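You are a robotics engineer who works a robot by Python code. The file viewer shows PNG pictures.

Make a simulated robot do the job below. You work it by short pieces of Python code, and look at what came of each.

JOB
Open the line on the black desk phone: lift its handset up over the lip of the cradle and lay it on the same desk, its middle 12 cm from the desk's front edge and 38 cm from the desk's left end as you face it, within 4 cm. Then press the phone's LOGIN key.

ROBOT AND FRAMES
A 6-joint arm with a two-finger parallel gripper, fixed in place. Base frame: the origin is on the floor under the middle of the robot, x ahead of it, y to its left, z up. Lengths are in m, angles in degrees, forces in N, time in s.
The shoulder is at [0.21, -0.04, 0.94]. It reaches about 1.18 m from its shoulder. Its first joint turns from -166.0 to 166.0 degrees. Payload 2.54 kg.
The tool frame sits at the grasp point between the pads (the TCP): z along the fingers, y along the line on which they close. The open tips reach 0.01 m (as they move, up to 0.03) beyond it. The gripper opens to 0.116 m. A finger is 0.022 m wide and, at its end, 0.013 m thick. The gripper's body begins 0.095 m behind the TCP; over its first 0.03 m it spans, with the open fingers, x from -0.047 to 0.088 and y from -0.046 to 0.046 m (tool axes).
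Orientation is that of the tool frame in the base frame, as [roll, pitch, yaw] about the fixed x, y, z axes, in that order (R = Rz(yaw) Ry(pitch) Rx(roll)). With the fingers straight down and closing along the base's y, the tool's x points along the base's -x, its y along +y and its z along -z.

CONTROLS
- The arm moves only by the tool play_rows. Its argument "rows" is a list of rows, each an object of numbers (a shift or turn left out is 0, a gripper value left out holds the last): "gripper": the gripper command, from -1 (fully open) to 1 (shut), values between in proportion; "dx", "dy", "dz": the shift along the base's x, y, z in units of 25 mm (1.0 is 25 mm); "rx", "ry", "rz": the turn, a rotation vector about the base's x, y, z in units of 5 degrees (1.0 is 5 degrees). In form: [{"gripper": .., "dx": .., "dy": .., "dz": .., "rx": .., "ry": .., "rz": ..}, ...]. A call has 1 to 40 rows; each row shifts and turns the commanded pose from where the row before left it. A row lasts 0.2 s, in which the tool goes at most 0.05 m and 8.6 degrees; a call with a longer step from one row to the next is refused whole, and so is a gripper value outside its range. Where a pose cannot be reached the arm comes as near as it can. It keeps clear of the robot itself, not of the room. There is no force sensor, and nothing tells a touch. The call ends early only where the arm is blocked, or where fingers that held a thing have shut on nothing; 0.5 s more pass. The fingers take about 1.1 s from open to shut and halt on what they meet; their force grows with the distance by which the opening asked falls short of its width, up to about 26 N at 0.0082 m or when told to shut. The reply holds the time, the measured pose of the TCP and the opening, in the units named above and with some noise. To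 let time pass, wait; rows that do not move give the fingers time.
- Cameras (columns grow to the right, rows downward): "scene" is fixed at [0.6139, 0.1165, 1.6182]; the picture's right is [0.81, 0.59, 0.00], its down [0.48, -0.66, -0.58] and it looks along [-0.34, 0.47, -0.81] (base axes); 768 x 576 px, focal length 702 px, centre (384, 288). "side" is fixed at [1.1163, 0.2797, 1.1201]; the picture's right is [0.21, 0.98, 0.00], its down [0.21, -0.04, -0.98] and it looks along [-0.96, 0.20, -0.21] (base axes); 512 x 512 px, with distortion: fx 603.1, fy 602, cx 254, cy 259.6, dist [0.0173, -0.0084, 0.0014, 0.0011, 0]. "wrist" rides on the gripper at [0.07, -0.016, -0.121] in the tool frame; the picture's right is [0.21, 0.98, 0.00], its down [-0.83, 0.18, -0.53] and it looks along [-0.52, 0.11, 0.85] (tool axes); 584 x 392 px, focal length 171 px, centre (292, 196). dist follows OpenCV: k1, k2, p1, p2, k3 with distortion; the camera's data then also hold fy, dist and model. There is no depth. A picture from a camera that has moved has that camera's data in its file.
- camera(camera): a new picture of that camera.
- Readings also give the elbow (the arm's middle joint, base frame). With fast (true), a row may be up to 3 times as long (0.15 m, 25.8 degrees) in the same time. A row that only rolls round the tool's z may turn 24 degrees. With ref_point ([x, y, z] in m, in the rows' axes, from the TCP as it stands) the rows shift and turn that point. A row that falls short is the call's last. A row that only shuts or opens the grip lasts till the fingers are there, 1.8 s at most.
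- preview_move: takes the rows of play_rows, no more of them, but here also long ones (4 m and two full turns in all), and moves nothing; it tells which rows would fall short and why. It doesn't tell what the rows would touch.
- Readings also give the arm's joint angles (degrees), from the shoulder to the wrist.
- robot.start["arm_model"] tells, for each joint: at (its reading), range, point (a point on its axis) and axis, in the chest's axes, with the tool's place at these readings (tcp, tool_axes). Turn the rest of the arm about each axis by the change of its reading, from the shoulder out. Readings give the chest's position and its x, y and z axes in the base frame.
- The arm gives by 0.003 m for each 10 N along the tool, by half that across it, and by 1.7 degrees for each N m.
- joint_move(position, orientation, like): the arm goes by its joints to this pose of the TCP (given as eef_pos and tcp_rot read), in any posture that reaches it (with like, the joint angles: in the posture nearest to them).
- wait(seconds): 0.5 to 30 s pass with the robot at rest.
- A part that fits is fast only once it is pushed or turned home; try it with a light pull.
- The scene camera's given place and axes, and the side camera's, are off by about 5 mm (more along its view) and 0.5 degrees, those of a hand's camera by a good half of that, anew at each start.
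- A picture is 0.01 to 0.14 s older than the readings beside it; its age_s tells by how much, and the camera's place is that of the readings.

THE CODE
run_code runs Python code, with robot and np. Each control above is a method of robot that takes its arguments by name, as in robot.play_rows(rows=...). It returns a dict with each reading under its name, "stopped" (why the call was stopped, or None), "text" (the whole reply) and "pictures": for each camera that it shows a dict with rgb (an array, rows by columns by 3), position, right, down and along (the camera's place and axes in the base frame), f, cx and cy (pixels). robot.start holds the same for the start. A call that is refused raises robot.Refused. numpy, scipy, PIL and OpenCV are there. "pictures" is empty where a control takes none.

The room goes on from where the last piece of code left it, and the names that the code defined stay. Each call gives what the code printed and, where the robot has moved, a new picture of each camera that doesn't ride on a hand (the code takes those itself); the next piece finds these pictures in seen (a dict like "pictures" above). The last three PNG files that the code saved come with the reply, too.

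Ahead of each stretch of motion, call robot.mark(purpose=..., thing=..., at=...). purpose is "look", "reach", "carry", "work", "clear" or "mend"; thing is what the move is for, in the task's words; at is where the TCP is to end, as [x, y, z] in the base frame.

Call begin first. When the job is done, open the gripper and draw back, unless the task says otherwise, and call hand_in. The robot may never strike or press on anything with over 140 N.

Request:
begin()

```text
The code runs in /workdir/runs/start0.
t: 0.0
eef_pos: [0.4364, 0.2023, 1.0596]
tcp_rot: [-180.0, 0.0, -179.9]
opening: 0.1161
joint angles: [-47.0, -21.1, 0.0, 97.4, 0.0, 90.0, 47.0]
elbow: [0.0979, -0.1587, 1.3559]
chest position: [0.2109, 0.0003, 0.9384]
chest axes: [[1.0, 0.0, -0.0005], [0.0, 1.0, 0.0], [0.0005, 0.0, 1.0]]
at 0 s; pictures: scene, side
```

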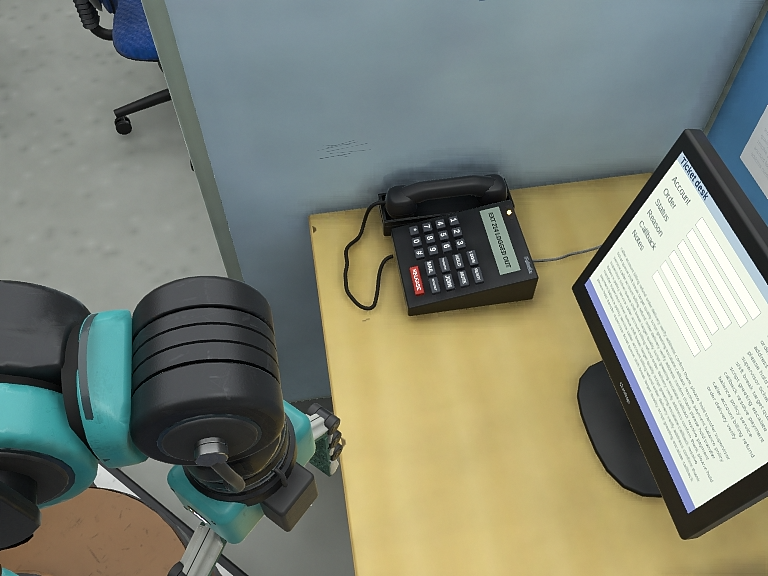

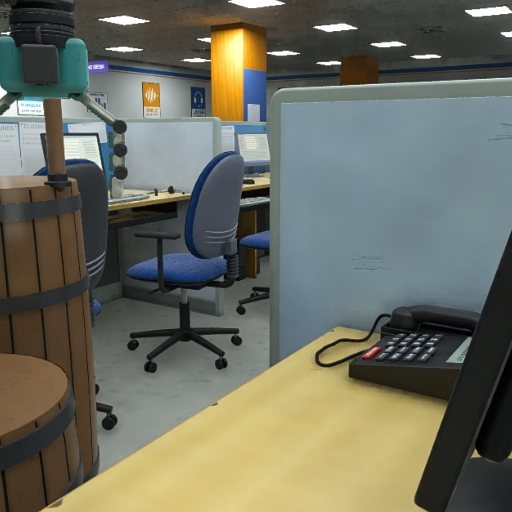

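```python
from PIL import Image
import cv2
print(robot.start.keys())
for k,v in robot.start.items():
    if k!='pictures': print(k, v)
P={}
for c in ['scene','side','wrist']:
    r=robot.camera(camera=c)
    P[c]=r['pictures'][c]
    print({k:v for k,v in P[c].items() if k!='rgb'})
    Image.fromarray(P[c]['rgb']).save(c+'0.png')
```

```text
dict_keys(['stopped', 'text', 't', 'eef_pos', 'tcp_rot', 'opening', 'joint angles', 'elbow', 'chest position', 'chest axes', 'pictures', 'arm_model'])
stopped None
text t: 0.0
eef_pos: [0.4364, 0.2023, 1.0596]
tcp_rot: [-180.0, 0.0, -179.9]
opening: 0.1161
joint angles: [-47.0, -21.1, 0.0, 97.4, 0.0, 90.0, 47.0]
elbow: [0.0979, -0.1587, 1.3559]
chest position: [0.2109, 0.0003, 0.9384]
chest axes: [[1.0, 0.0, -0.0005], [0.0, 1.0, 0.0], [0.0005, 0.0, 1.0]]
t 0.0
eef_pos [0.4364, 0.2023, 1.0596]
tcp_rot [-180.0, 0.0, -179.9]
opening 0.1161
joint angles [-47.0, -21.1, 0.0, 97.4, 0.0, 90.0, 47.0]
elbow [0.0979, -0.1587, 1.3559]
chest position [0.2109, 0.0003, 0.9384]
chest axes [[1.0, 0.0, -0.0005], [0.0, 1.0, 0.0], [0.0005, 0.0, 1.0]]
arm_model {'at': [-47.02, -21.08, 0.0, 97.37, 0.01, 89.99, 47.02], 'range': [[-164.0, 164.0], [-52.0, 84.0], [0.0, 0.0], [28.0, 167.0], [-164.0, 164.0], [-115.0, 115.0], [-172.0, 172.0]], 'point': [[-0.0004, -0.04, -0.1592], [-0.0005, -0.04, 0.0008], [-0.0333, -0.0752, 0.1254], [-0.1099, -0.1572, 0.4161], [0.1571, 0.1293, 0.3656], [0.2253, 0.2024, 0.3657], [0.2253, 0.2024, 0.3007]], 'axis': [[0.0005, 0.0, -1.0], [0.0, 0.0, 0.0], [0.0, 0.0, 0.0], [0.0, 0.0, 0.0], [0.6818, 0.7316, 0.0003], [-0.7316, 0.6818, -0.0002], [0.0005, 0.0002, -1.0]], 'slides': [False, False, False, False, False, False, False], 'tcp': [0.2254, 0.2025, 0.1207], 'tool_axes': [[-1.0, 0.0, -0.0005], [0.0, 1.0, 0.0002], [0.0005, 0.0002, -1.0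]]}
{'position': array([0.6139, 0.1165, 1.6182]), 'right': array([0.8093, 0.5873, 0.    ]), 'down': array([ 0.478 , -0.6586, -0.5812]), 'along': array([-0.3414,  0.4704, -0.8138]), 'f': 702.3, 'cx': 384.0, 'cy': 288.0, 'age_s': 0.091}
{'position': array([1.1163, 0.2797, 1.1201]), 'right': array([0.2078, 0.9782, 0.    ]), 'down': array([ 0.2052, -0.0436, -0.9778]), 'along': array([-0.9564,  0.2032, -0.2098]), 'f': 603.1, 'cx': 254.0, 'cy': 259.6, 'fy': 602.0, 'dist': array([ 0.0173, -0.0084,  0.0014,  0.0011,  0.    ]), 'model': 'radial', 'age_s': 0.106}
{'position': array([0.3664, 0.1863, 1.181 ]), 'right': array([-0.2134,  0.977 , -0.0014]), 'down': array([0.8258, 0.1811, 0.534 ]), 'along': array([ 0.5219,  0.1128, -0.8455]), 'f': 171.2, 'cx': 292.0, 'cy': 196.0, 'age_s': 0.091}
at 0 s; pictures: scene0.png, side0.png, wrist0.png
```

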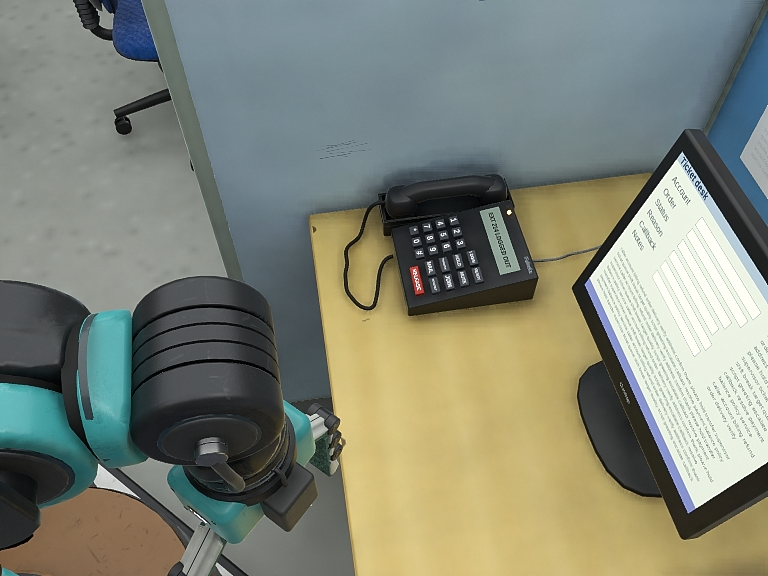

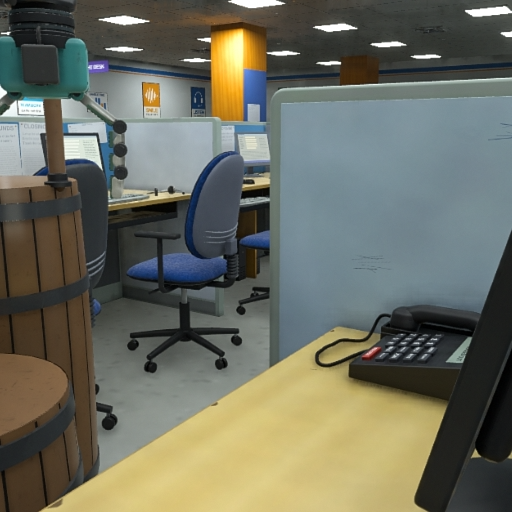

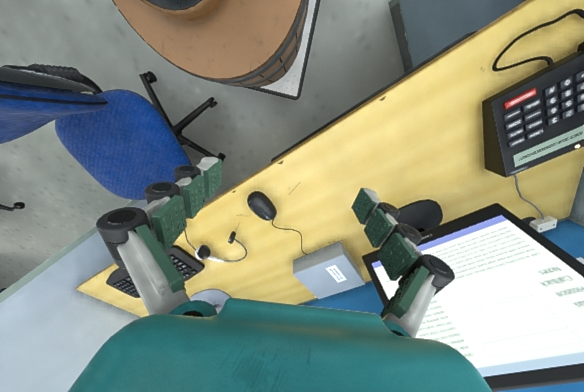

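```python
def crop(p,box,s,name,grid=None):
    im=Image.fromarray(p['rgb']).crop(box)
    im=im.resize((im.width*s,im.height*s),Image.LANCZOS)
    if grid:
        from PIL import ImageDraw
        d=ImageDraw.Draw(im)
        for x in range((box[0]//grid+1)*grid,box[2],grid):
            d.line([((x-box[0]+.5)*s,0),((x-box[0]+.5)*s,8)],fill='red'); d.text(((x-box[0]+.5)*s+2,8),str(x),fill='red')
        for y in range((box[1]//grid+1)*grid,box[3],grid):
            d.line([(0,(y-box[1]+.5)*s),(8,(y-box[1]+.5)*s)],fill='red'); d.text((10,(y-box[1]+.5)*s-4),str(y),fill='red')
    im.save(name)
def ray(p,u,v):
    if 'dist' in p:
        K=np.array([[p['f'],0,p['cx']],[0,p['fy'],p['cy']],[0,0,1]])
        x,y=cv2.undistortPoints(np.array([[[u,v]]],float),K,np.array(p['dist']))[0,0]
    else:
        x,y=(u-p['cx'])/p['f'],(v-p['cy'])/p['f']
    d=p['right']*x+p['down']*y+p['along']
    return np.array(p['position']),d/np.linalg.norm(d)
def proj(p,X):
    X=np.atleast_2d(X)-p['position']
    c=np.stack([X@p['right'],X@p['down'],X@p['along']],1)
    if 'dist' in p:
        K=np.array([[p['f'],0,p['cx']],[0,p['fy'],p['cy']],[0,0,1]])
        return cv2.projectPoints(c,np.zeros(3),np.zeros(3),K,np.array(p['dist']))[0][:,0]
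    return np.stack([p['cx']+p['f']*c[:,0]/c[:,2],p['cy']+p['f']*c[:,1]/c[:,2]],1)
def onz(p,u,v,z):
    o,d=ray(p,u,v); return o+d*(z-o[2])/d[2]
def tri(obs):
    A=np.zeros((3,3));b=np.zeros(3);rs=[]
    for p,u,v in obs:
        o,d=ray(p,u,v);M=np.eye(3)-np.outer(d,d);A+=M;b+=M@o;rs.append((o,M))
    X=np.linalg.solve(A,b)
    return X,[round(float(np.linalg.norm(M@(X-o))),4) for o,M in rs]
np.set_printoptions(precision=4,suppress=True)
crop(P['scene'],(300,150,560,330),5,'a.png',20)
crop(P['side'],(300,280,512,420),6,'b.png',20)
crop(P['wrist'],(440,0,584,240),5,'c.png',20)
```

```text
at 0 s; pictures: a.png, b.png, c.png
```

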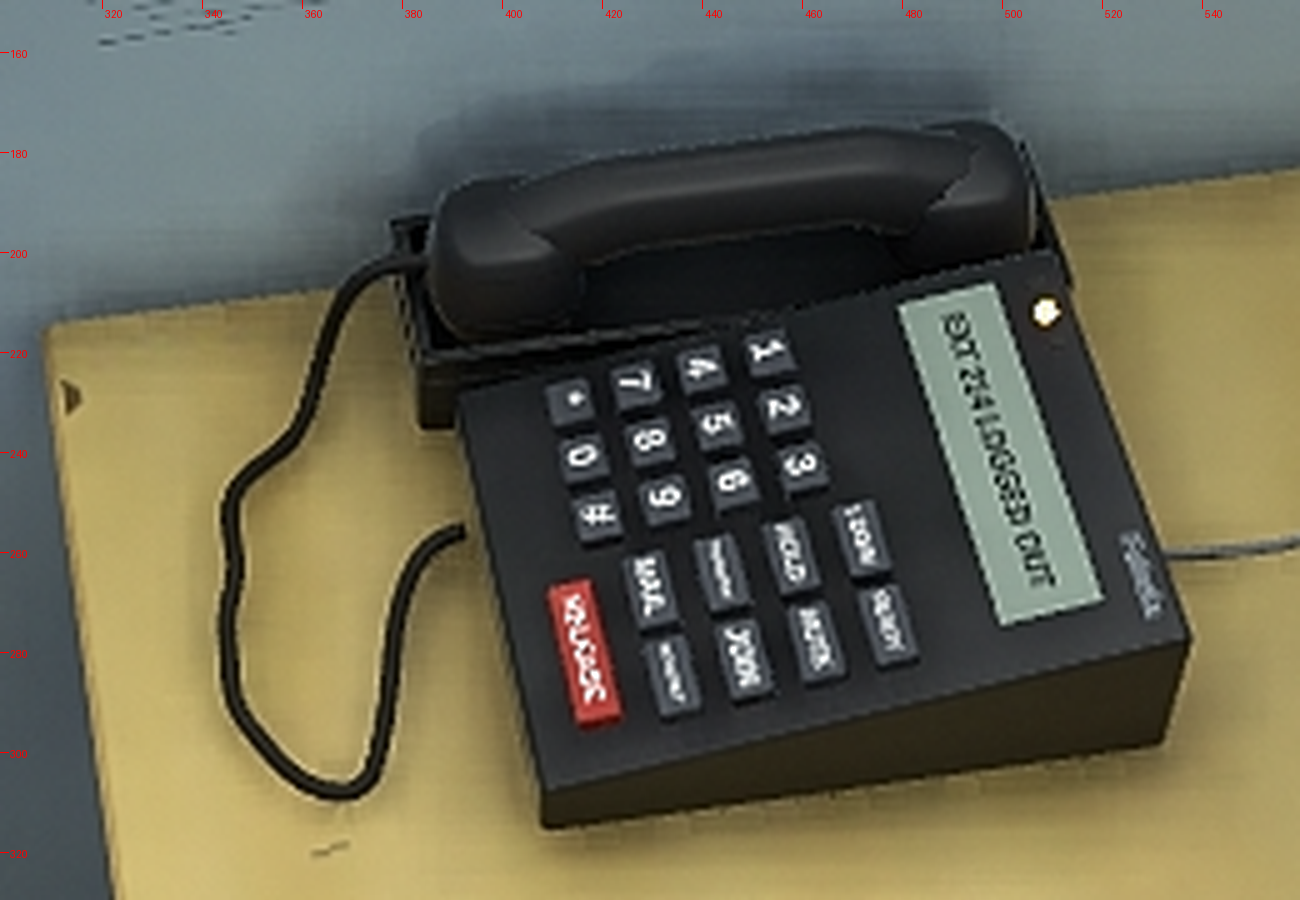

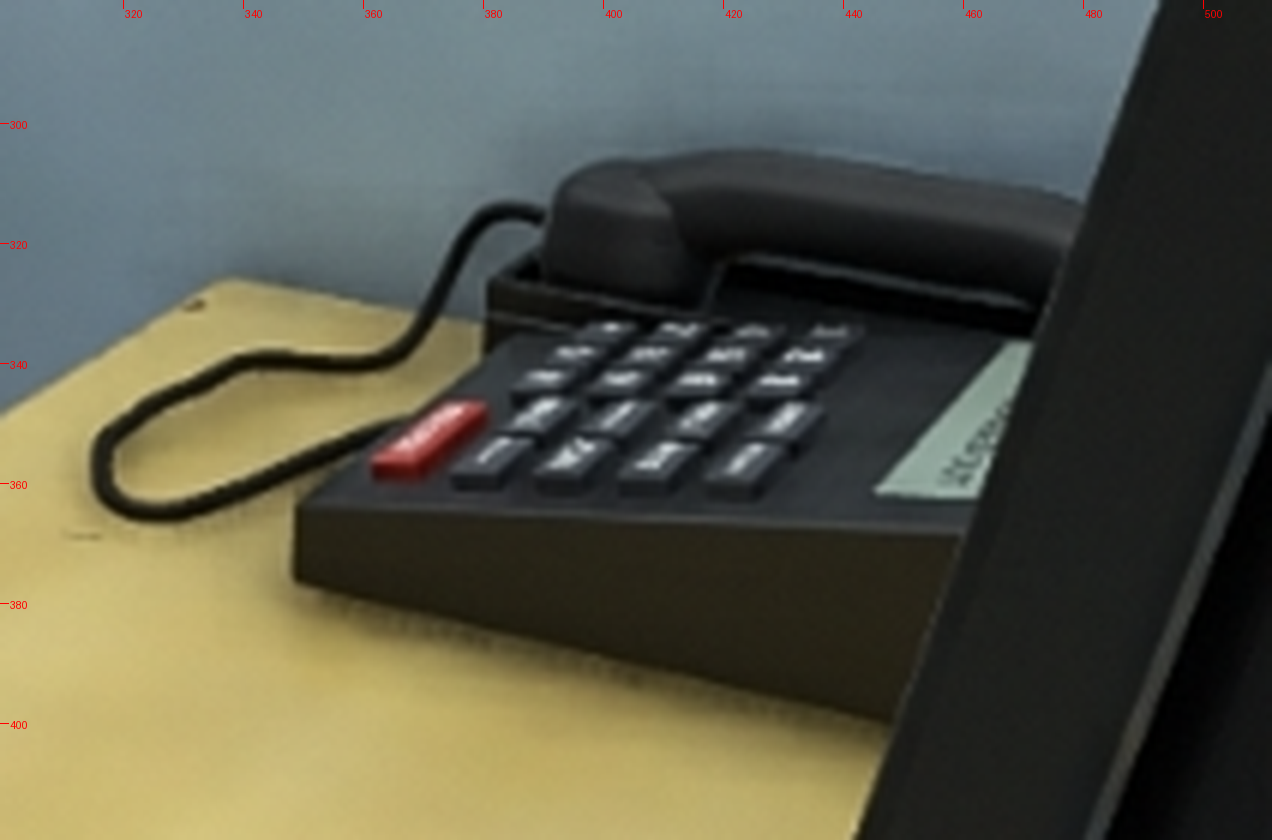

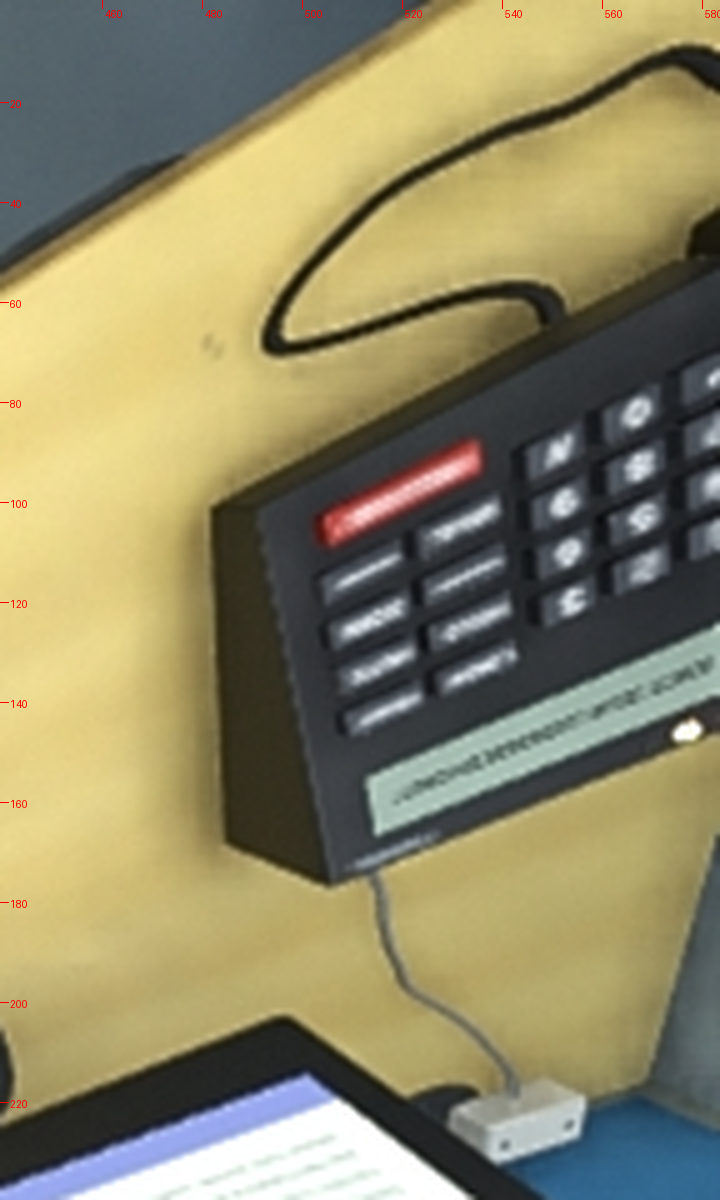

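```python
S,D,W=P['scene'],P['side'],P['wrist']
pts={
'corner':[(S,308.5,214.7),(D,337.2,326)],
'fr_bot':[(S,408.1,315.1),(D,348.5,376.5),(W,481.9,101.1)],
'fr_top':[(S,407.7,308.1),(D,349.2,364),(W,491.1,101.5)],
'br_top':[(S,537.7,277.1),(W,505.5,176.5)],
'br_bot':[(S,532.1,297.9),(W,484.7,168.1)],
'led':[(S,508.5,211.9),(W,576.7,145.7)],
'login':[(S,471.7,256.5),(D,432,348.8),(W,535.5,133.3)],
'red':[(S,416.5,279.5),(D,371.5,351.2),(W,520.5,97.5)],
'scratch':[(S,365.7,319.5),(D,313.7,368.8),(W,481.9,68.7)],
'chip':[(S,313.5,228.9),(D,331.8,330.3)],
'cordend':[(S,384.7,201.5),(D,390,315.5)],
'hash':[(S,419.3,252.5),(D,390.2,342.3),(W,551.3,89.7)],
'three':[(S,459.7,242.3),(D,429.3,342.8),(W,553.9,120)],
'one':[(S,453,219.5),(D,438,334.7)],
'star':[(S,414.5,229.1),(D,401.3,334.2)],
}
for k,o in pts.items():
    print(k,*tri(o), tri(o[:2])[0])
crop(P['scene'],(440,230,510,300),14,'a.png',10)
Image.open('a.png').rotate(75,Image.BICUBIC).save('a.png')
crop(P['side'],(0,0,200,220),5,'b.png',20)
crop(P['wrist'],(0,0,584,392),2,'c.png',50)
```

```text
corner [0.0624 0.6665 0.75  ] [0.0011, 0.0011] [0.0624 0.6665 0.75  ]
fr_bot [0.3045 0.5986 0.7521] [0.0035, 0.0014, 0.003] [0.3094 0.5967 0.7556]
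fr_top [0.3041 0.5984 0.7719] [0.0035, 0.0019, 0.003] [0.3089 0.5965 0.7751]
br_top [0.4365 0.7413 0.7949] [0.002, 0.002] [0.4365 0.7413 0.7949]
br_bot [0.4371 0.7432 0.7397] [0.0018, 0.0018] [0.4371 0.7432 0.7397]
led [0.3398 0.8213 0.8007] [0.0023, 0.0023] [0.3398 0.8213 0.8007]
login [0.3383 0.7142 0.7992] [0.0033, 0.0028, 0.0031] [0.3431 0.7115 0.803 ]
red [0.2881 0.6409 0.7826] [0.0046, 0.0023, 0.0042] [0.2949 0.638  0.7873]
scratch [0.2555 0.5582 0.7475] [0.0045, 0.0023, 0.0041] [0.2622 0.5563 0.7521]
chip [0.0895 0.6463 0.7519] [0.0009, 0.0009] [0.0895 0.6463 0.7519]
cordend [0.175  0.723  0.8027] [0.0001, 0.0001] [0.175  0.723  0.8027]
hash [0.2649 0.6827 0.7864] [0.0042, 0.0017, 0.0037] [0.271  0.6798 0.7903]
three [0.3088 0.7266 0.798 ] [0.0034, 0.0016, 0.003] [0.3137 0.7238 0.8014]
one [0.2809 0.7562 0.801 ] [0.0003, 0.0003] [0.2809 0.7562 0.801 ]
star [0.2392 0.7136 0.7905] [0.0007, 0.0007] [0.2392 0.7136 0.7905]
at 0 s; pictures: a.png, b.png, c.png
```

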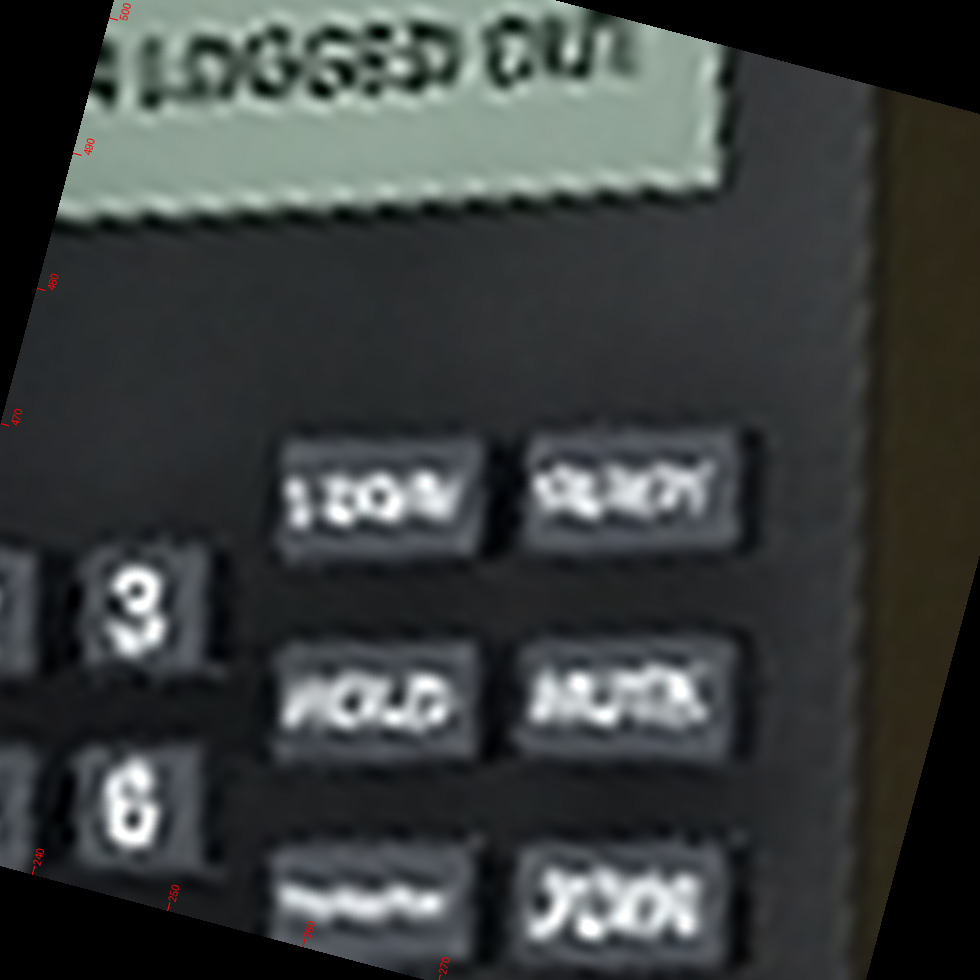

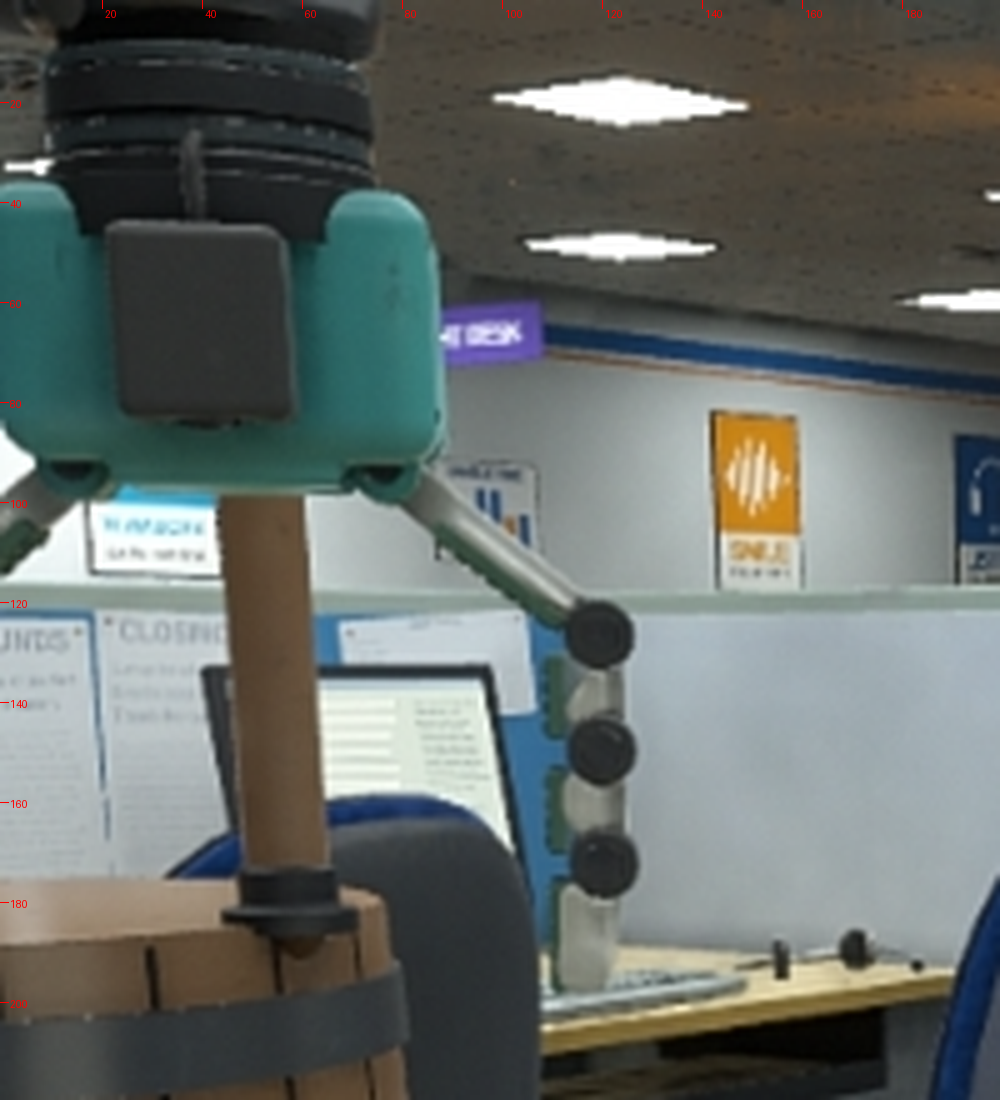

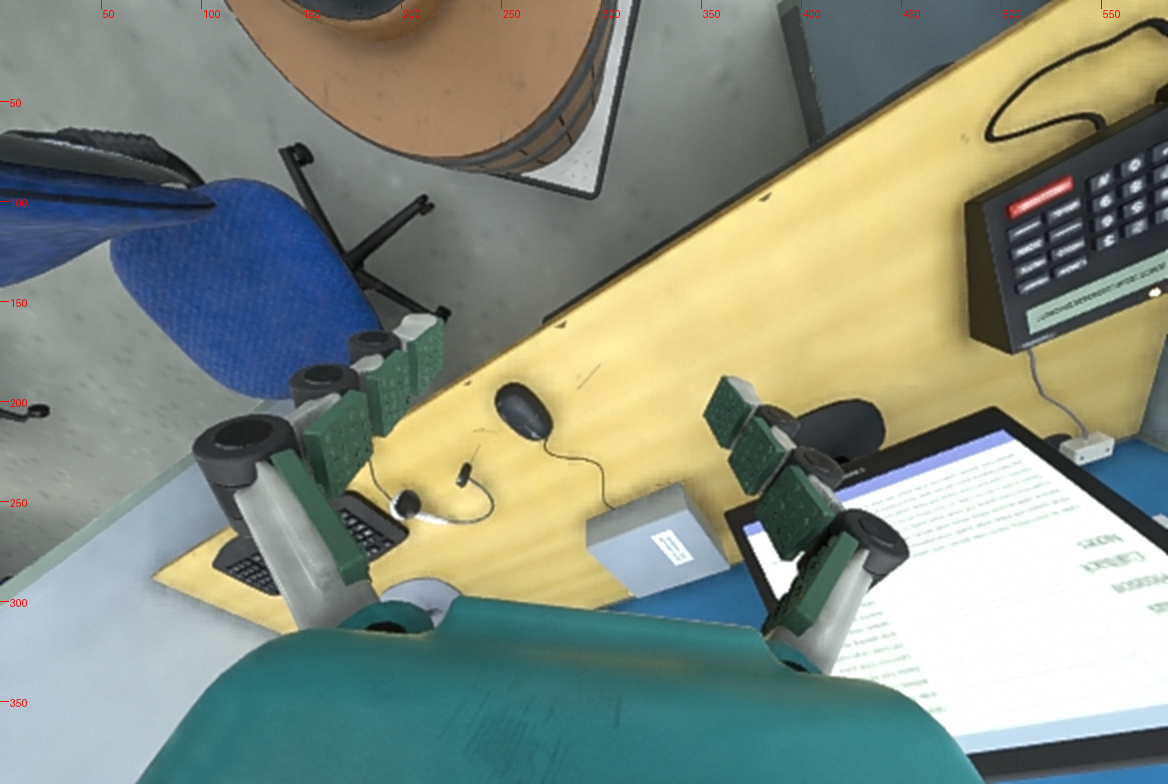

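```python
def edge_pts(p,rows,c0,c1):
    out=[]
    im=p['rgb'].astype(float); y=im[...,0]-im[...,2]
    for r in rows:
        s=y[r,c0:c1]; i=np.argmax(s>45)
        if i>0: out.append((c0+i-1+(45-s[i-1])/(s[i]-s[i-1]),r))
    return out
e=edge_pts(S,list(range(240,390,20))+list(range(490,576,20)),296,380)
E=np.array([onz(S,u,v,.75) for u,v in e]);print(E)
im=S['rgb'].astype(float); y=im[...,0]-im[...,2]
L=[]
for c in list(range(315,365,15))+list(range(520,640,20)):
    s=y[160:230,c]; i=np.argmax(s>30); L.append(onz(S,c,160+i-1+(30-s[i-1])/(s[i]-s[i-1]),.75))
L=np.array(L);print(L)
def fit(E):
    m=E.mean(0);d=np.linalg.svd(E-m)[2][0]
    if d@(E[-1]-E[0])<0:d=-d
    return m,d
mE,dE=fit(E);mL,dL=fit(L)
print(dE,dL,np.degrees(np.arctan2(dE[1],dE[0])),np.degrees(np.arctan2(dL[1],dL[0])))
e=[(u,v) for u,v in edge_pts(D,range(350,470,20),110,330)]
E2=np.array([onz(D,u,v,.75) for u,v in e]);print(E2,fit(E2))
crop(P['scene'],(370,160,530,250),8,'a.png',10)
a=np.array(Image.open('a.png')).astype(float);Image.fromarray((255*(a/255)**.5).astype('uint8')).save('a.png')
crop(P['side'],(370,295,490,350),10,'b.png',10)
a=np.array(Image.open('b.png')).astype(float);Image.fromarray((255*(a/255)**.5).astype('uint8')).save('b.png')
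```

```text
[[0.1    0.6261 0.75  ]
 [0.1291 0.5973 0.75  ]
 [0.1568 0.5696 0.75  ]
 [0.1834 0.5429 0.75  ]
 [0.2092 0.5175 0.75  ]
 [0.2337 0.4928 0.75  ]
 [0.2575 0.4693 0.75  ]
 [0.2806 0.4467 0.75  ]
 [0.3921 0.3352 0.75  ]
 [0.4103 0.3172 0.75  ]
 [0.4278 0.2997 0.75  ]
 [0.4449 0.2829 0.75  ]
 [0.4614 0.2665 0.75  ]]
[[0.07   0.6729 0.75  ]
 [0.0874 0.6906 0.75  ]
 [0.1052 0.7079 0.75  ]
 [0.1229 0.7255 0.75  ]
 [0.3146 0.9201 0.75  ]
 [0.3389 0.9454 0.75  ]
 [0.3637 0.9704 0.75  ]
 [0.3886 0.9956 0.75  ]
 [0.4135 1.021  0.75  ]
 [0.4387 1.0465 0.75  ]]
[ 0.7087 -0.7055 -0.    ] [ 0.7021  0.7121 -0.    ] -44.87108204890923 45.40675352278795
[[0.1711 0.5588 0.75  ]
 [0.2455 0.483  0.75  ]
 [0.3087 0.4203 0.75  ]
 [0.3628 0.3664 0.75  ]
 [0.4095 0.3199 0.75  ]
 [0.4504 0.2794 0.75  ]] (array([0.3247, 0.4046, 0.75  ]), array([ 0.7074, -0.7068,  0.    ]))
at 0 s; pictures: a.png, b.png
```

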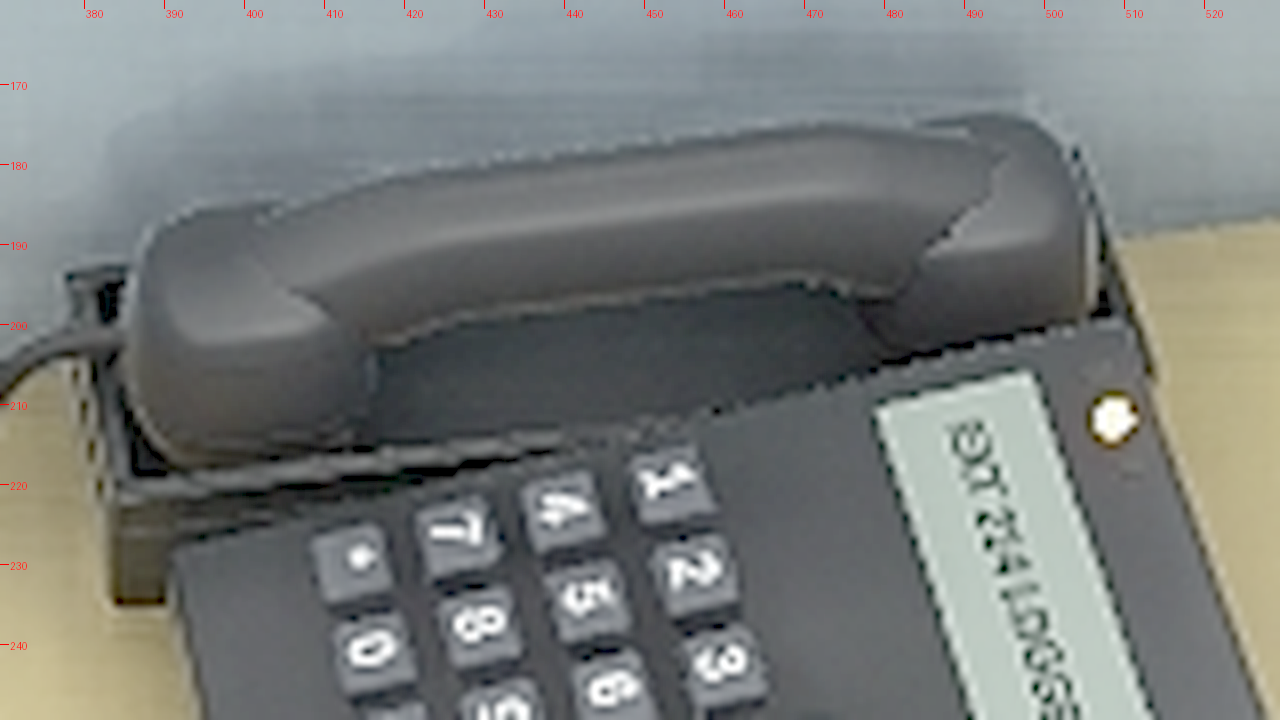

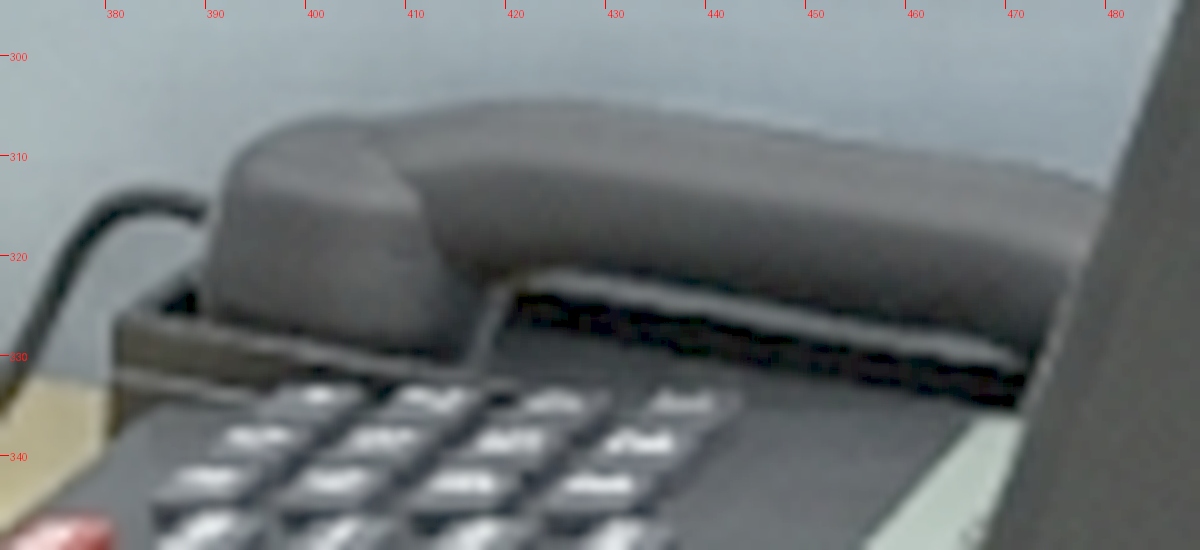

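```python
C0=np.array([0.0625,0.6655,0.]);A=np.array([1,-1,0])/2**.5;B=np.array([1,1,0])/2**.5;Z=np.array([0,0,1.])
M=np.stack([A,B,Z],1)
def dk(X): return (np.asarray(X)-C0)@M
def bs(a,b=None,z=None):
    v=np.array([a,b,z]) if b is not None else np.asarray(a)
    return C0+v@M.T
for k,o in pts.items():
    print(k,dk(tri(o)[0]),dk(tri(o[:2])[0]))
print('shoulder',dk([.21,-.04,.94]),'tcp',dk(robot.start['eef_pos']),'scene',dk(S['position']),'side',dk(D['position']))
crop(P['scene'],(300,120,390,180),10,'a.png',10)
crop(P['side'],(335,240,410,290),12,'b.png',10)
crop(P['scene'],(0,260,380,576),3,'c.png',20)
```

```text
corner [-0.0008  0.0007  0.75  ] [-0.0008  0.0007  0.75  ]
fr_bot [0.2184 0.1238 0.7521] [0.2233 0.1259 0.7556]
fr_top [0.2182 0.1234 0.7719] [0.2231 0.1254 0.7751]
br_top [0.2109 0.3181 0.7949] [0.2109 0.3181 0.7949]
br_bot [0.21   0.3198 0.7397] [0.21   0.3198 0.7397]
led [0.0859 0.3062 0.8007] [0.0859 0.3062 0.8007]
login [0.1606 0.2294 0.7992] [0.1659 0.2309 0.803 ]
red [0.1769 0.1421 0.7826] [0.1838 0.1449 0.7873]
scratch [0.2124 0.0606 0.7475] [0.2184 0.064  0.7521]
chip [0.0327 0.0056 0.7519] [0.0327 0.0056 0.7519]
cordend [0.0389 0.1202 0.8027] [0.0389 0.1202 0.8027]
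hash [0.131  0.1552 0.7864] [0.1373 0.1575 0.7903]
three [0.131  0.2173 0.798 ] [0.1363 0.2188 0.8014]
one [0.0903 0.2186 0.801 ] [0.0903 0.2186 0.801 ]
star [0.0909 0.1589 0.7905] [0.0909 0.1589 0.7905]
shoulder [ 0.6032 -0.3946  0.94  ] tcp [ 0.5919 -0.0631  1.0596] scene [0.7781 0.0017 1.6182] side [1.018  0.4723 1.1201]
at 0 s; pictures: a.png, b.png, c.png
```

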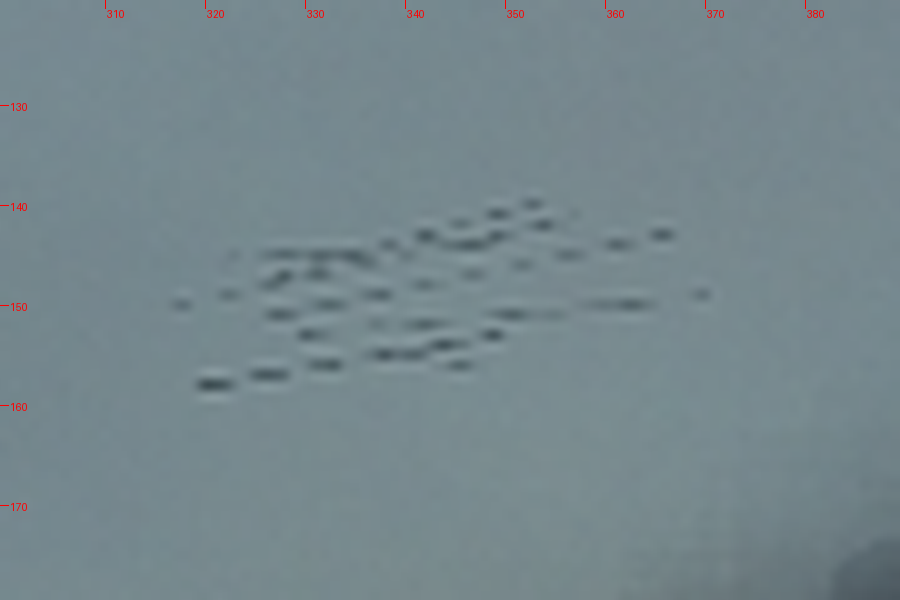

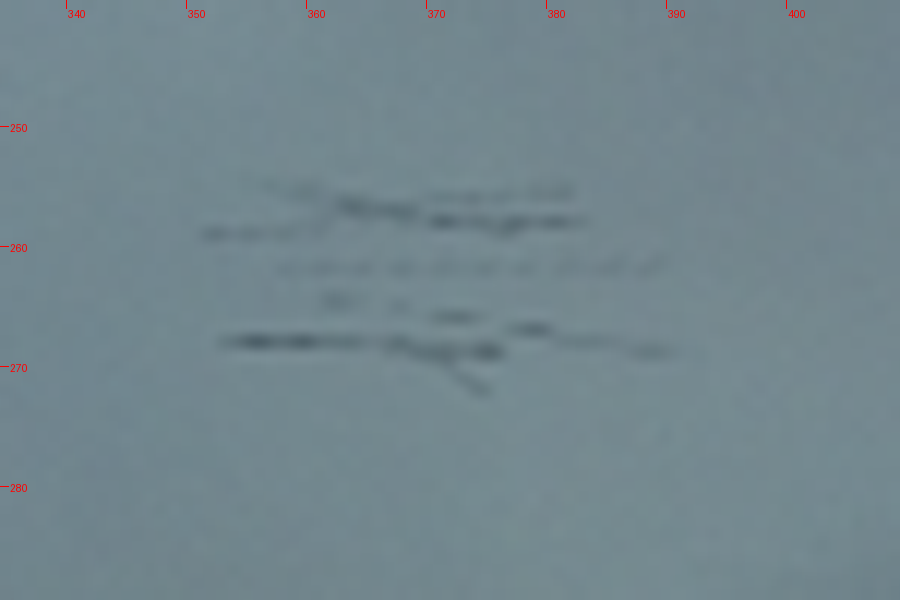

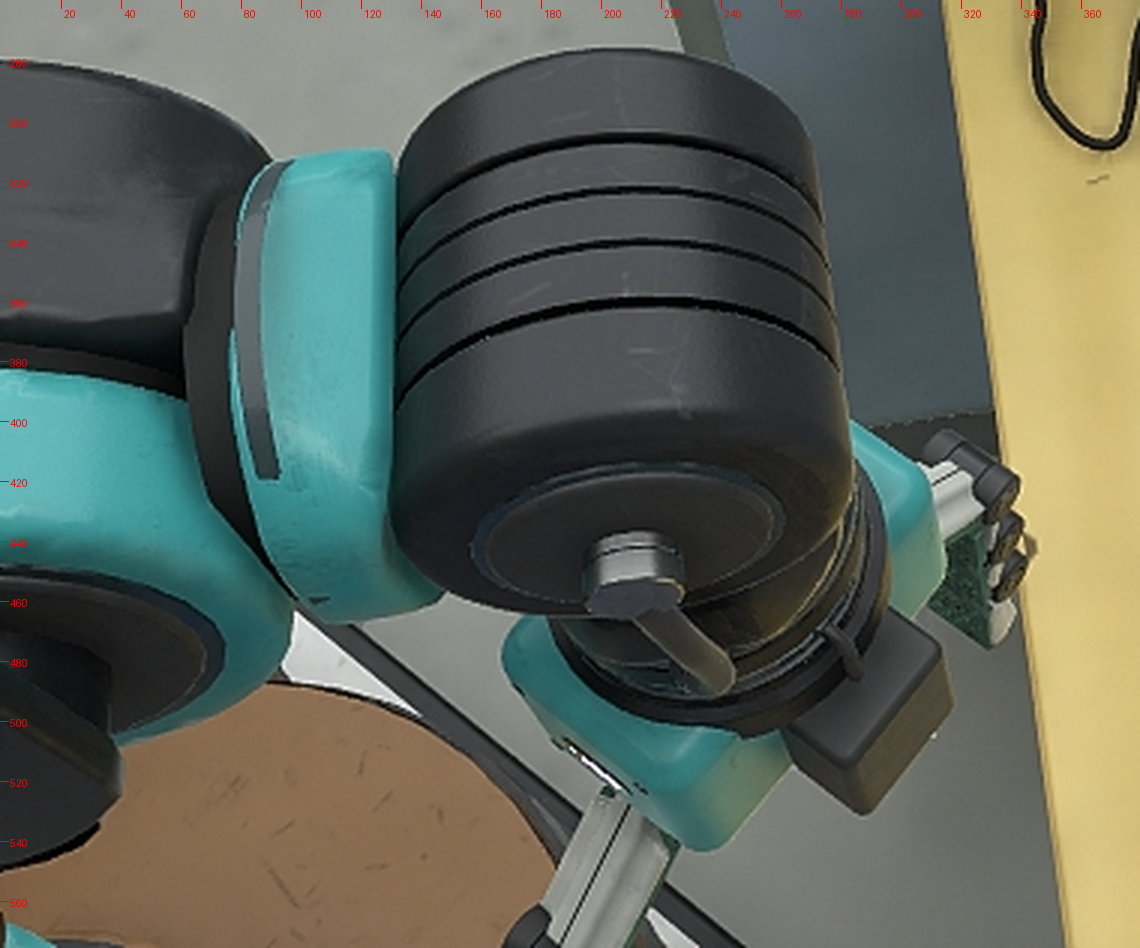

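```python
for o in [[(S,319,158.3),(D,352.8,268)],[(S,370.5,149),(D,391,269)],[(S,316.5,150.2),(D,351,259)],[(S,367,142.8),(D,390,261.7)],[(S,347,156.2),(D,375.5,272.3)]]:
    X,r=tri(o);print('part',dk(X),r)
print('floor',dk(onz(S,310,399,0.0)),dk(onz(S,310,399,0.05)))
def ona(p,u,v,a):
    o,d=ray(p,u,v);o=dk(o);d=d@M;return o+d*(a-o[0])/d[0]
def onb(p,u,v,b):
    o,d=ray(p,u,v);o=dk(o);d=d@M;return o+d*(b-o[1])/d[1]
print('top',ona(D,290,88,-.03),ona(D,500,79,-.03),ona(D,271,200,-.03))
# cradle corners
for n,o in {'crad_fr_top':[(S,383.5,222),(D,381.3,326.3)],'joint':[(S,409,196.5),(D,411.3,315)]}.items():
    X,r=tri(o);print(n,dk(X),r)
for z in [.787]:
    print([dk(onz(S,u,v,z)) for u,v in [(383.2,222.5),(377.7,193.2),(504.5,177.5),(513.5,206)]])
# handle silhouettes: lines in (a,z) plane
def line(p,u,v):
    o,d=ray(p,u,v);o=dk(o);d=d@M;return o,d
for n,(p,u,v) in {'Stop':(S,445,178.3),'Sbot':(S,447,196.8),'Dtop':(D,445,306.8),'Dbot':(D,445,324.3)}.items():
    print(n,[ona(p,u,v,a) for a in (.025,.04,.055)])
print('ends',ona(S,385.5,203,.04),ona(S,504,187,.04))
# monitor
print('mon bl',dk(tri([(S,572,288),(W,496,203)])[0]),tri([(S,572,288),(W,496,203)])[1])
o=[(S,682,539),(W,362,255),(D,415,501)];print('mon br',dk(tri(o)[0]),tri(o)[1])
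print('foot',[dk(onz(S,u,v,.755)) for u,v in [(600,362),(579,385),(580,420),(600,462),(640,494)]])
cord=[(384.7,201.5),(374,202),(367,210),(362,228),(357,238),(347,246),(345,255),(346,265),(345,285),(349,295),(358,305),(366,308.3),(372,306.5),(376,297),(378,278),(381,264),(386,258),(392,255.5)]
zs=[.803,.803,.79,.765,.755]+[.753]*10+[.755,.758,.76]
cp=np.array([dk(onz(S,u,v,z)) for (u,v),z in zip(cord,zs)]);print(cp,np.linalg.norm(np.diff(cp,axis=0),axis=1).sum())
```

```text
part [-0.0058  0.0271  0.8674] [0.0007, 0.0007]
part [-0.0017  0.1042  0.877 ] [0.0011, 0.0011]
part [-0.0045  0.0241  0.8849] [0.0, 0.0]
part [-0.0038  0.1001  0.889 ] [0.0002, 0.0002]
part [-0.0079  0.0705  0.864 ] [0.0015, 0.0015]
floor [-0.0501 -0.0573  0.    ] [-0.0246 -0.0555  0.05  ]
top [-0.03   -0.1259  1.2   ] [-0.03    0.2556  1.1994] [-0.03   -0.167   0.9813]
crad_fr_top [0.0676 0.1147 0.7892] [0.0013, 0.0013]
joint [0.0415 0.1583 0.8107] [0.0002, 0.0002]
[array([0.0677, 0.1133, 0.787 ]), array([0.005 , 0.1143, 0.787 ]), array([0.0031, 0.3248, 0.787 ]), array([0.0661, 0.3229, 0.787 ])]
Stop [array([0.025 , 0.2179, 0.8244]), array([0.04  , 0.2136, 0.8402]), array([0.055 , 0.2093, 0.856 ])]
Sbot [array([0.025 , 0.2243, 0.7812]), array([0.04  , 0.2199, 0.7979]), array([0.055 , 0.2155, 0.8145])]
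Dtop [array([0.025 , 0.2096, 0.8297]), array([0.04  , 0.2135, 0.8341]), array([0.055 , 0.2175, 0.8385])]
Dbot [array([0.025 , 0.2115, 0.7992]), array([0.04  , 0.2155, 0.8041]), array([0.055 , 0.2194, 0.8089])]
ends [0.04   0.1214 0.8004] [0.04   0.3116 0.805 ]
mon bl [0.2655 0.3432 0.8366] [0.0014, 0.0014]
mon br [0.608  0.3515 0.8418] [0.0042, 0.0042, 0.003]
foot [array([0.343, 0.378, 0.755]), array([0.3731, 0.3375, 0.755 ]), array([0.4235, 0.3223, 0.755 ]), array([0.4837, 0.3291, 0.755 ]), array([0.5316, 0.3645, 0.755 ])]
[[0.0391 0.1202 0.803 ]
 [0.0375 0.1036 0.803 ]
 [0.0407 0.0918 0.79  ]
 [0.055  0.0812 0.765 ]
 [0.0659 0.0714 0.755 ]
 [0.078  0.0537 0.753 ]
 [0.0955 0.0483 0.753 ]
 [0.1153 0.0474 0.753 ]
 [0.153  0.0411 0.753 ]
 [0.1723 0.0447 0.753 ]
 [0.1924 0.0556 0.753 ]
 [0.2002 0.0665 0.753 ]
 [0.1984 0.0758 0.753 ]
 [0.1823 0.0842 0.753 ]
 [0.1478 0.0926 0.753 ]
 [0.1234 0.101  0.755 ]
 [0.1153 0.1102 0.758 ]
 [0.1135 0.1199 0.76  ]] 0.3484613046315669
at 0 s; pictures: none, as the robot has not moved
```

```python
from scipy.spatial.transform import Rotation as Rot, Slerp
from scipy.interpolate import CubicSpline, PchipInterpolator
def onx(p,u,v,x):
    o,d=ray(p,u,v); return o+d*(x-o[0])/d[0]
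t0=np.array(robot.start['eef_pos'])
for n,(u,v) in {'pivotR':(76,94),'pivotL':(14.5,93),'k1':(119.5,126),'k2':(120,149.5),'k3':(120.3,172.3),'k3out':(127,172.3),'tip':(117,197.3),'padin':(110,186),'tipout':(123,186),'bodyR':(88,70),'bodytop':(75,38)}.items():
    print(n,onx(D,u,v,t0[0]+.011)-t0)
def Rtool(lean_a=0,lean_b=0,yaw=0):
    # base: tool x=-B, y=-A, z=-Z ; lean_a: hand top leans to +A ; lean_b: top leans to -B
    R0=np.stack([-B,-A,-Z],1)
    return Rot.from_rotvec(np.radians(yaw)*Z)*Rot.from_rotvec(np.radians(lean_b)*A)*Rot.from_rotvec(np.radians(lean_a)*B)*Rot.from_matrix(R0)
print(Rtool(10).as_matrix().T@M, Rtool(0,10).as_matrix().T@M)
cmd={'p':t0.copy(),'R':Rot.from_euler('xyz',robot.start['tcp_rot'],degrees=True),'g':-1.}
def gval(w): return float(np.clip(1-2*w/.116,-1,1))
def make_rows(ps,Rs,gs=None):
    rows=[];p=cmd['p'];R=cmd['R']
    for i,(q,Q) in enumerate(zip(ps,Rs)):
        d=(q-p)/.025;r=(Q*R.inv()).as_rotvec(degrees=True)/5
        row=dict(dx=d[0],dy=d[1],dz=d[2],rx=r[0],ry=r[1],rz=r[2])
        if gs is not None: row['gripper']=gs[i]
        rows.append({k:float(v) for k,v in row.items()});p=q;R=Q
    return rows
def ease(n):
    t=np.arange(1,n+1)/n; return .5-.5*np.cos(np.pi*t)
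def bez(cps,s):
    from math import comb
    n=len(cps)-1;t=np.linspace(0,1,400)
    c=sum(comb(n,i)*((1-t)**(n-i)*t**i)[:,None]*np.array(cps[i]) for i in range(n+1))
    l=np.r_[0,np.cumsum(np.linalg.norm(np.diff(c,axis=0),axis=1))];l/=l[-1]
    return np.stack([np.interp(s,l,c[:,k]) for k in range(3)],1)
def plan(cps,R,n,g=None,rspan=(0,1),gspan=(0,.7)):
    s=ease(n);ps=bez([cmd['p']]+list(cps),s)
    Rs=Slerp([0,1],Rot.concatenate([cmd['R'],R]))(np.clip((s-rspan[0])/(rspan[1]-rspan[0]),0,1))
    t=np.arange(1,n+1)/n
    gs=None if g is None else cmd['g']+(g-cmd['g'])*np.clip((t-gspan[0])/(gspan[1]-gspan[0]),0,1)
    return dict(rows=make_rows(ps,Rs,gs),p=ps[-1],R=R,g=cmd['g'] if g is None else g,ps=ps)
log=[]
def go(pl):
    r=robot.play_rows(rows=pl['rows']);cmd.update(p=pl['p'],R=pl['R'],g=pl['g'])
    print(r['text']);print('stopped',r['stopped'],'desk',dk(r['eef_pos']),'err(desk axes)',(np.array(r['eef_pos'])-cmd['p'])@M,'rot err',(Rot.from_euler('xyz',r['tcp_rot'],degrees=True)*cmd['R'].inv()).as_rotvec(degrees=True)@M)
    log.append(r);return r
pl=plan([bs(.25,.17,1.05),bs(.095,.217,1.02),bs(.075,.217,.925)],Rtool(11),21,g=gval(.05))
print(max(np.linalg.norm([r['dx'],r['dy'],r['dz']]) for r in pl['rows'])*.025)
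print(dk(pl['ps']))
print(robot.preview_move(rows=pl['rows'])['text'])
```

```text
pivotR [0.011  0.0317 0.0973]
pivotL [ 0.011  -0.028   0.0975]
k1 [0.011  0.074  0.0651]
k2 [0.011  0.0734 0.0406]
k3 [0.011  0.0726 0.0165]
k3out [0.011  0.0797 0.0164]
tip [ 0.011   0.0679 -0.0103]
padin [0.011  0.0612 0.002 ]
tipout [0.011  0.0748 0.0017]
bodyR [0.011  0.045  0.1213]
bodytop [0.011  0.0341 0.1521]
[[-0.     -1.      0.    ]
 [-0.9848  0.      0.1736]
 [-0.1736 -0.     -0.9848]] [[-0.     -0.9848 -0.1736]
 [-1.      0.      0.    ]
 [-0.      0.1736 -0.9848]]
0.04730394011446663
[[ 0.589  -0.0612  1.0595]
 [ 0.5803 -0.0552  1.0593]
 [ 0.566  -0.0456  1.0588]
 [ 0.5463 -0.0324  1.0582]
 [ 0.5217 -0.0161  1.0572]
 [ 0.4927  0.0028  1.056 ]
 [ 0.4598  0.0238  1.0543]
 [ 0.4237  0.0464  1.0521]
 [ 0.3852  0.0698  1.0492]
 [ 0.345   0.0934  1.0455]
 [ 0.304   0.1166  1.0407]
 [ 0.2632  0.1387  1.0346]
 [ 0.2236  0.159   1.0269]
 [ 0.1862  0.1769  1.0171]
 [ 0.1523  0.1919  1.0048]
 [ 0.1233  0.2034  0.9896]
 [ 0.101   0.2111  0.9721]
 [ 0.0865  0.2151  0.9539]
 [ 0.0789  0.2166  0.9385]
 [ 0.0758  0.217   0.9284]
 [ 0.075   0.217   0.925 ]]
every row is in reach
at 0 s; pictures: scene, side
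```

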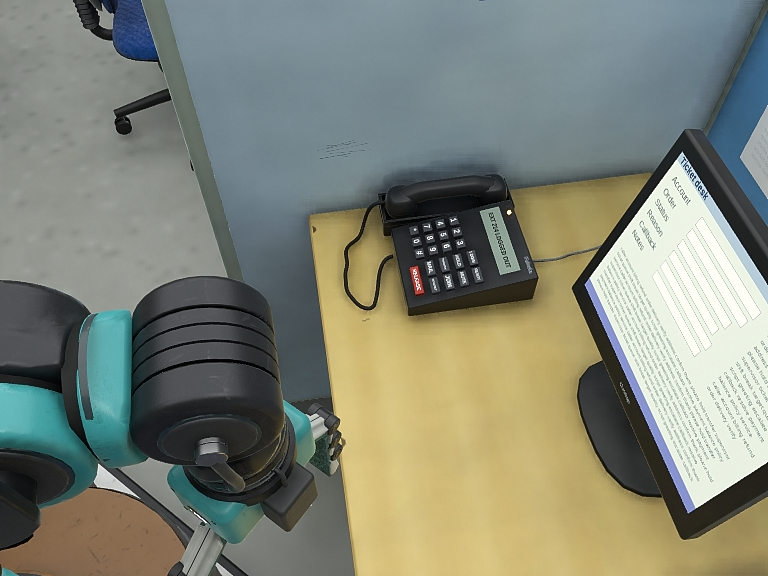

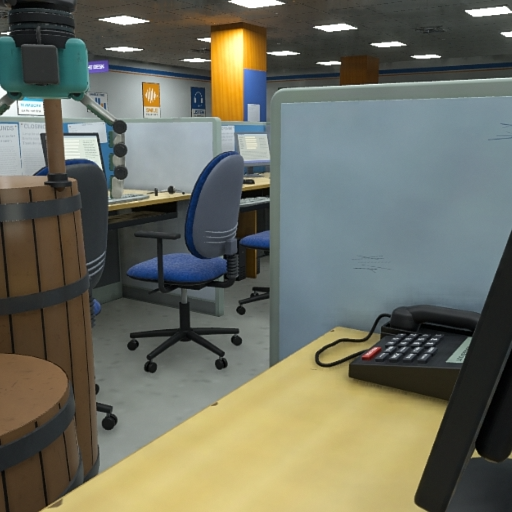

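```python
robot.mark(purpose="reach",thing="handset",at=bs(.038,.217,.826).tolist())
pl=plan([bs(.25,.17,1.05),bs(.088,.217,1.02),bs(.064,.217,.905)],Rtool(11),22,g=gval(.05))
r=go(pl)
def snap():
    return {c:robot.camera(camera=c)['pictures'][c] for c in ['scene','side','wrist']}
P1=snap();r1=r
crop(P1['wrist'],(0,0,584,392),2,'a.png',50)
crop(P1['wrist'],(190,80,410,260),6,'b.png',10)
crop(P1['side'],(360,60,512,380),4,'c.png',20)
```

```text
t: 5.4
eef_pos: [0.2615, 0.7729, 0.9054]
tcp_rot: [169.0, 0.1, -135.3]
opening: 0.0508
joint angles: [-83.8, 43.2, 0.0, 107.0, 8.5, 82.9, 38.6]
elbow: [0.2441, 0.2635, 1.2652]
joints allow a turn about the tool's z of: [130.0, -210.0]
chest position: [0.2105, 0.0021, 0.9387]
chest axes: [[1.0, 0.0, -0.0005], [0.0, 1.0, -0.002], [0.0005, 0.002, 1.0]]
stopped None desk [0.0648 0.2167 0.9054] err(desk axes) [ 0.0008 -0.0003  0.0004] rot err [ 0.1    -0.0003 -0.3   ]
at 5 s; pictures: scene, side, a.png, b.png, c.png
```

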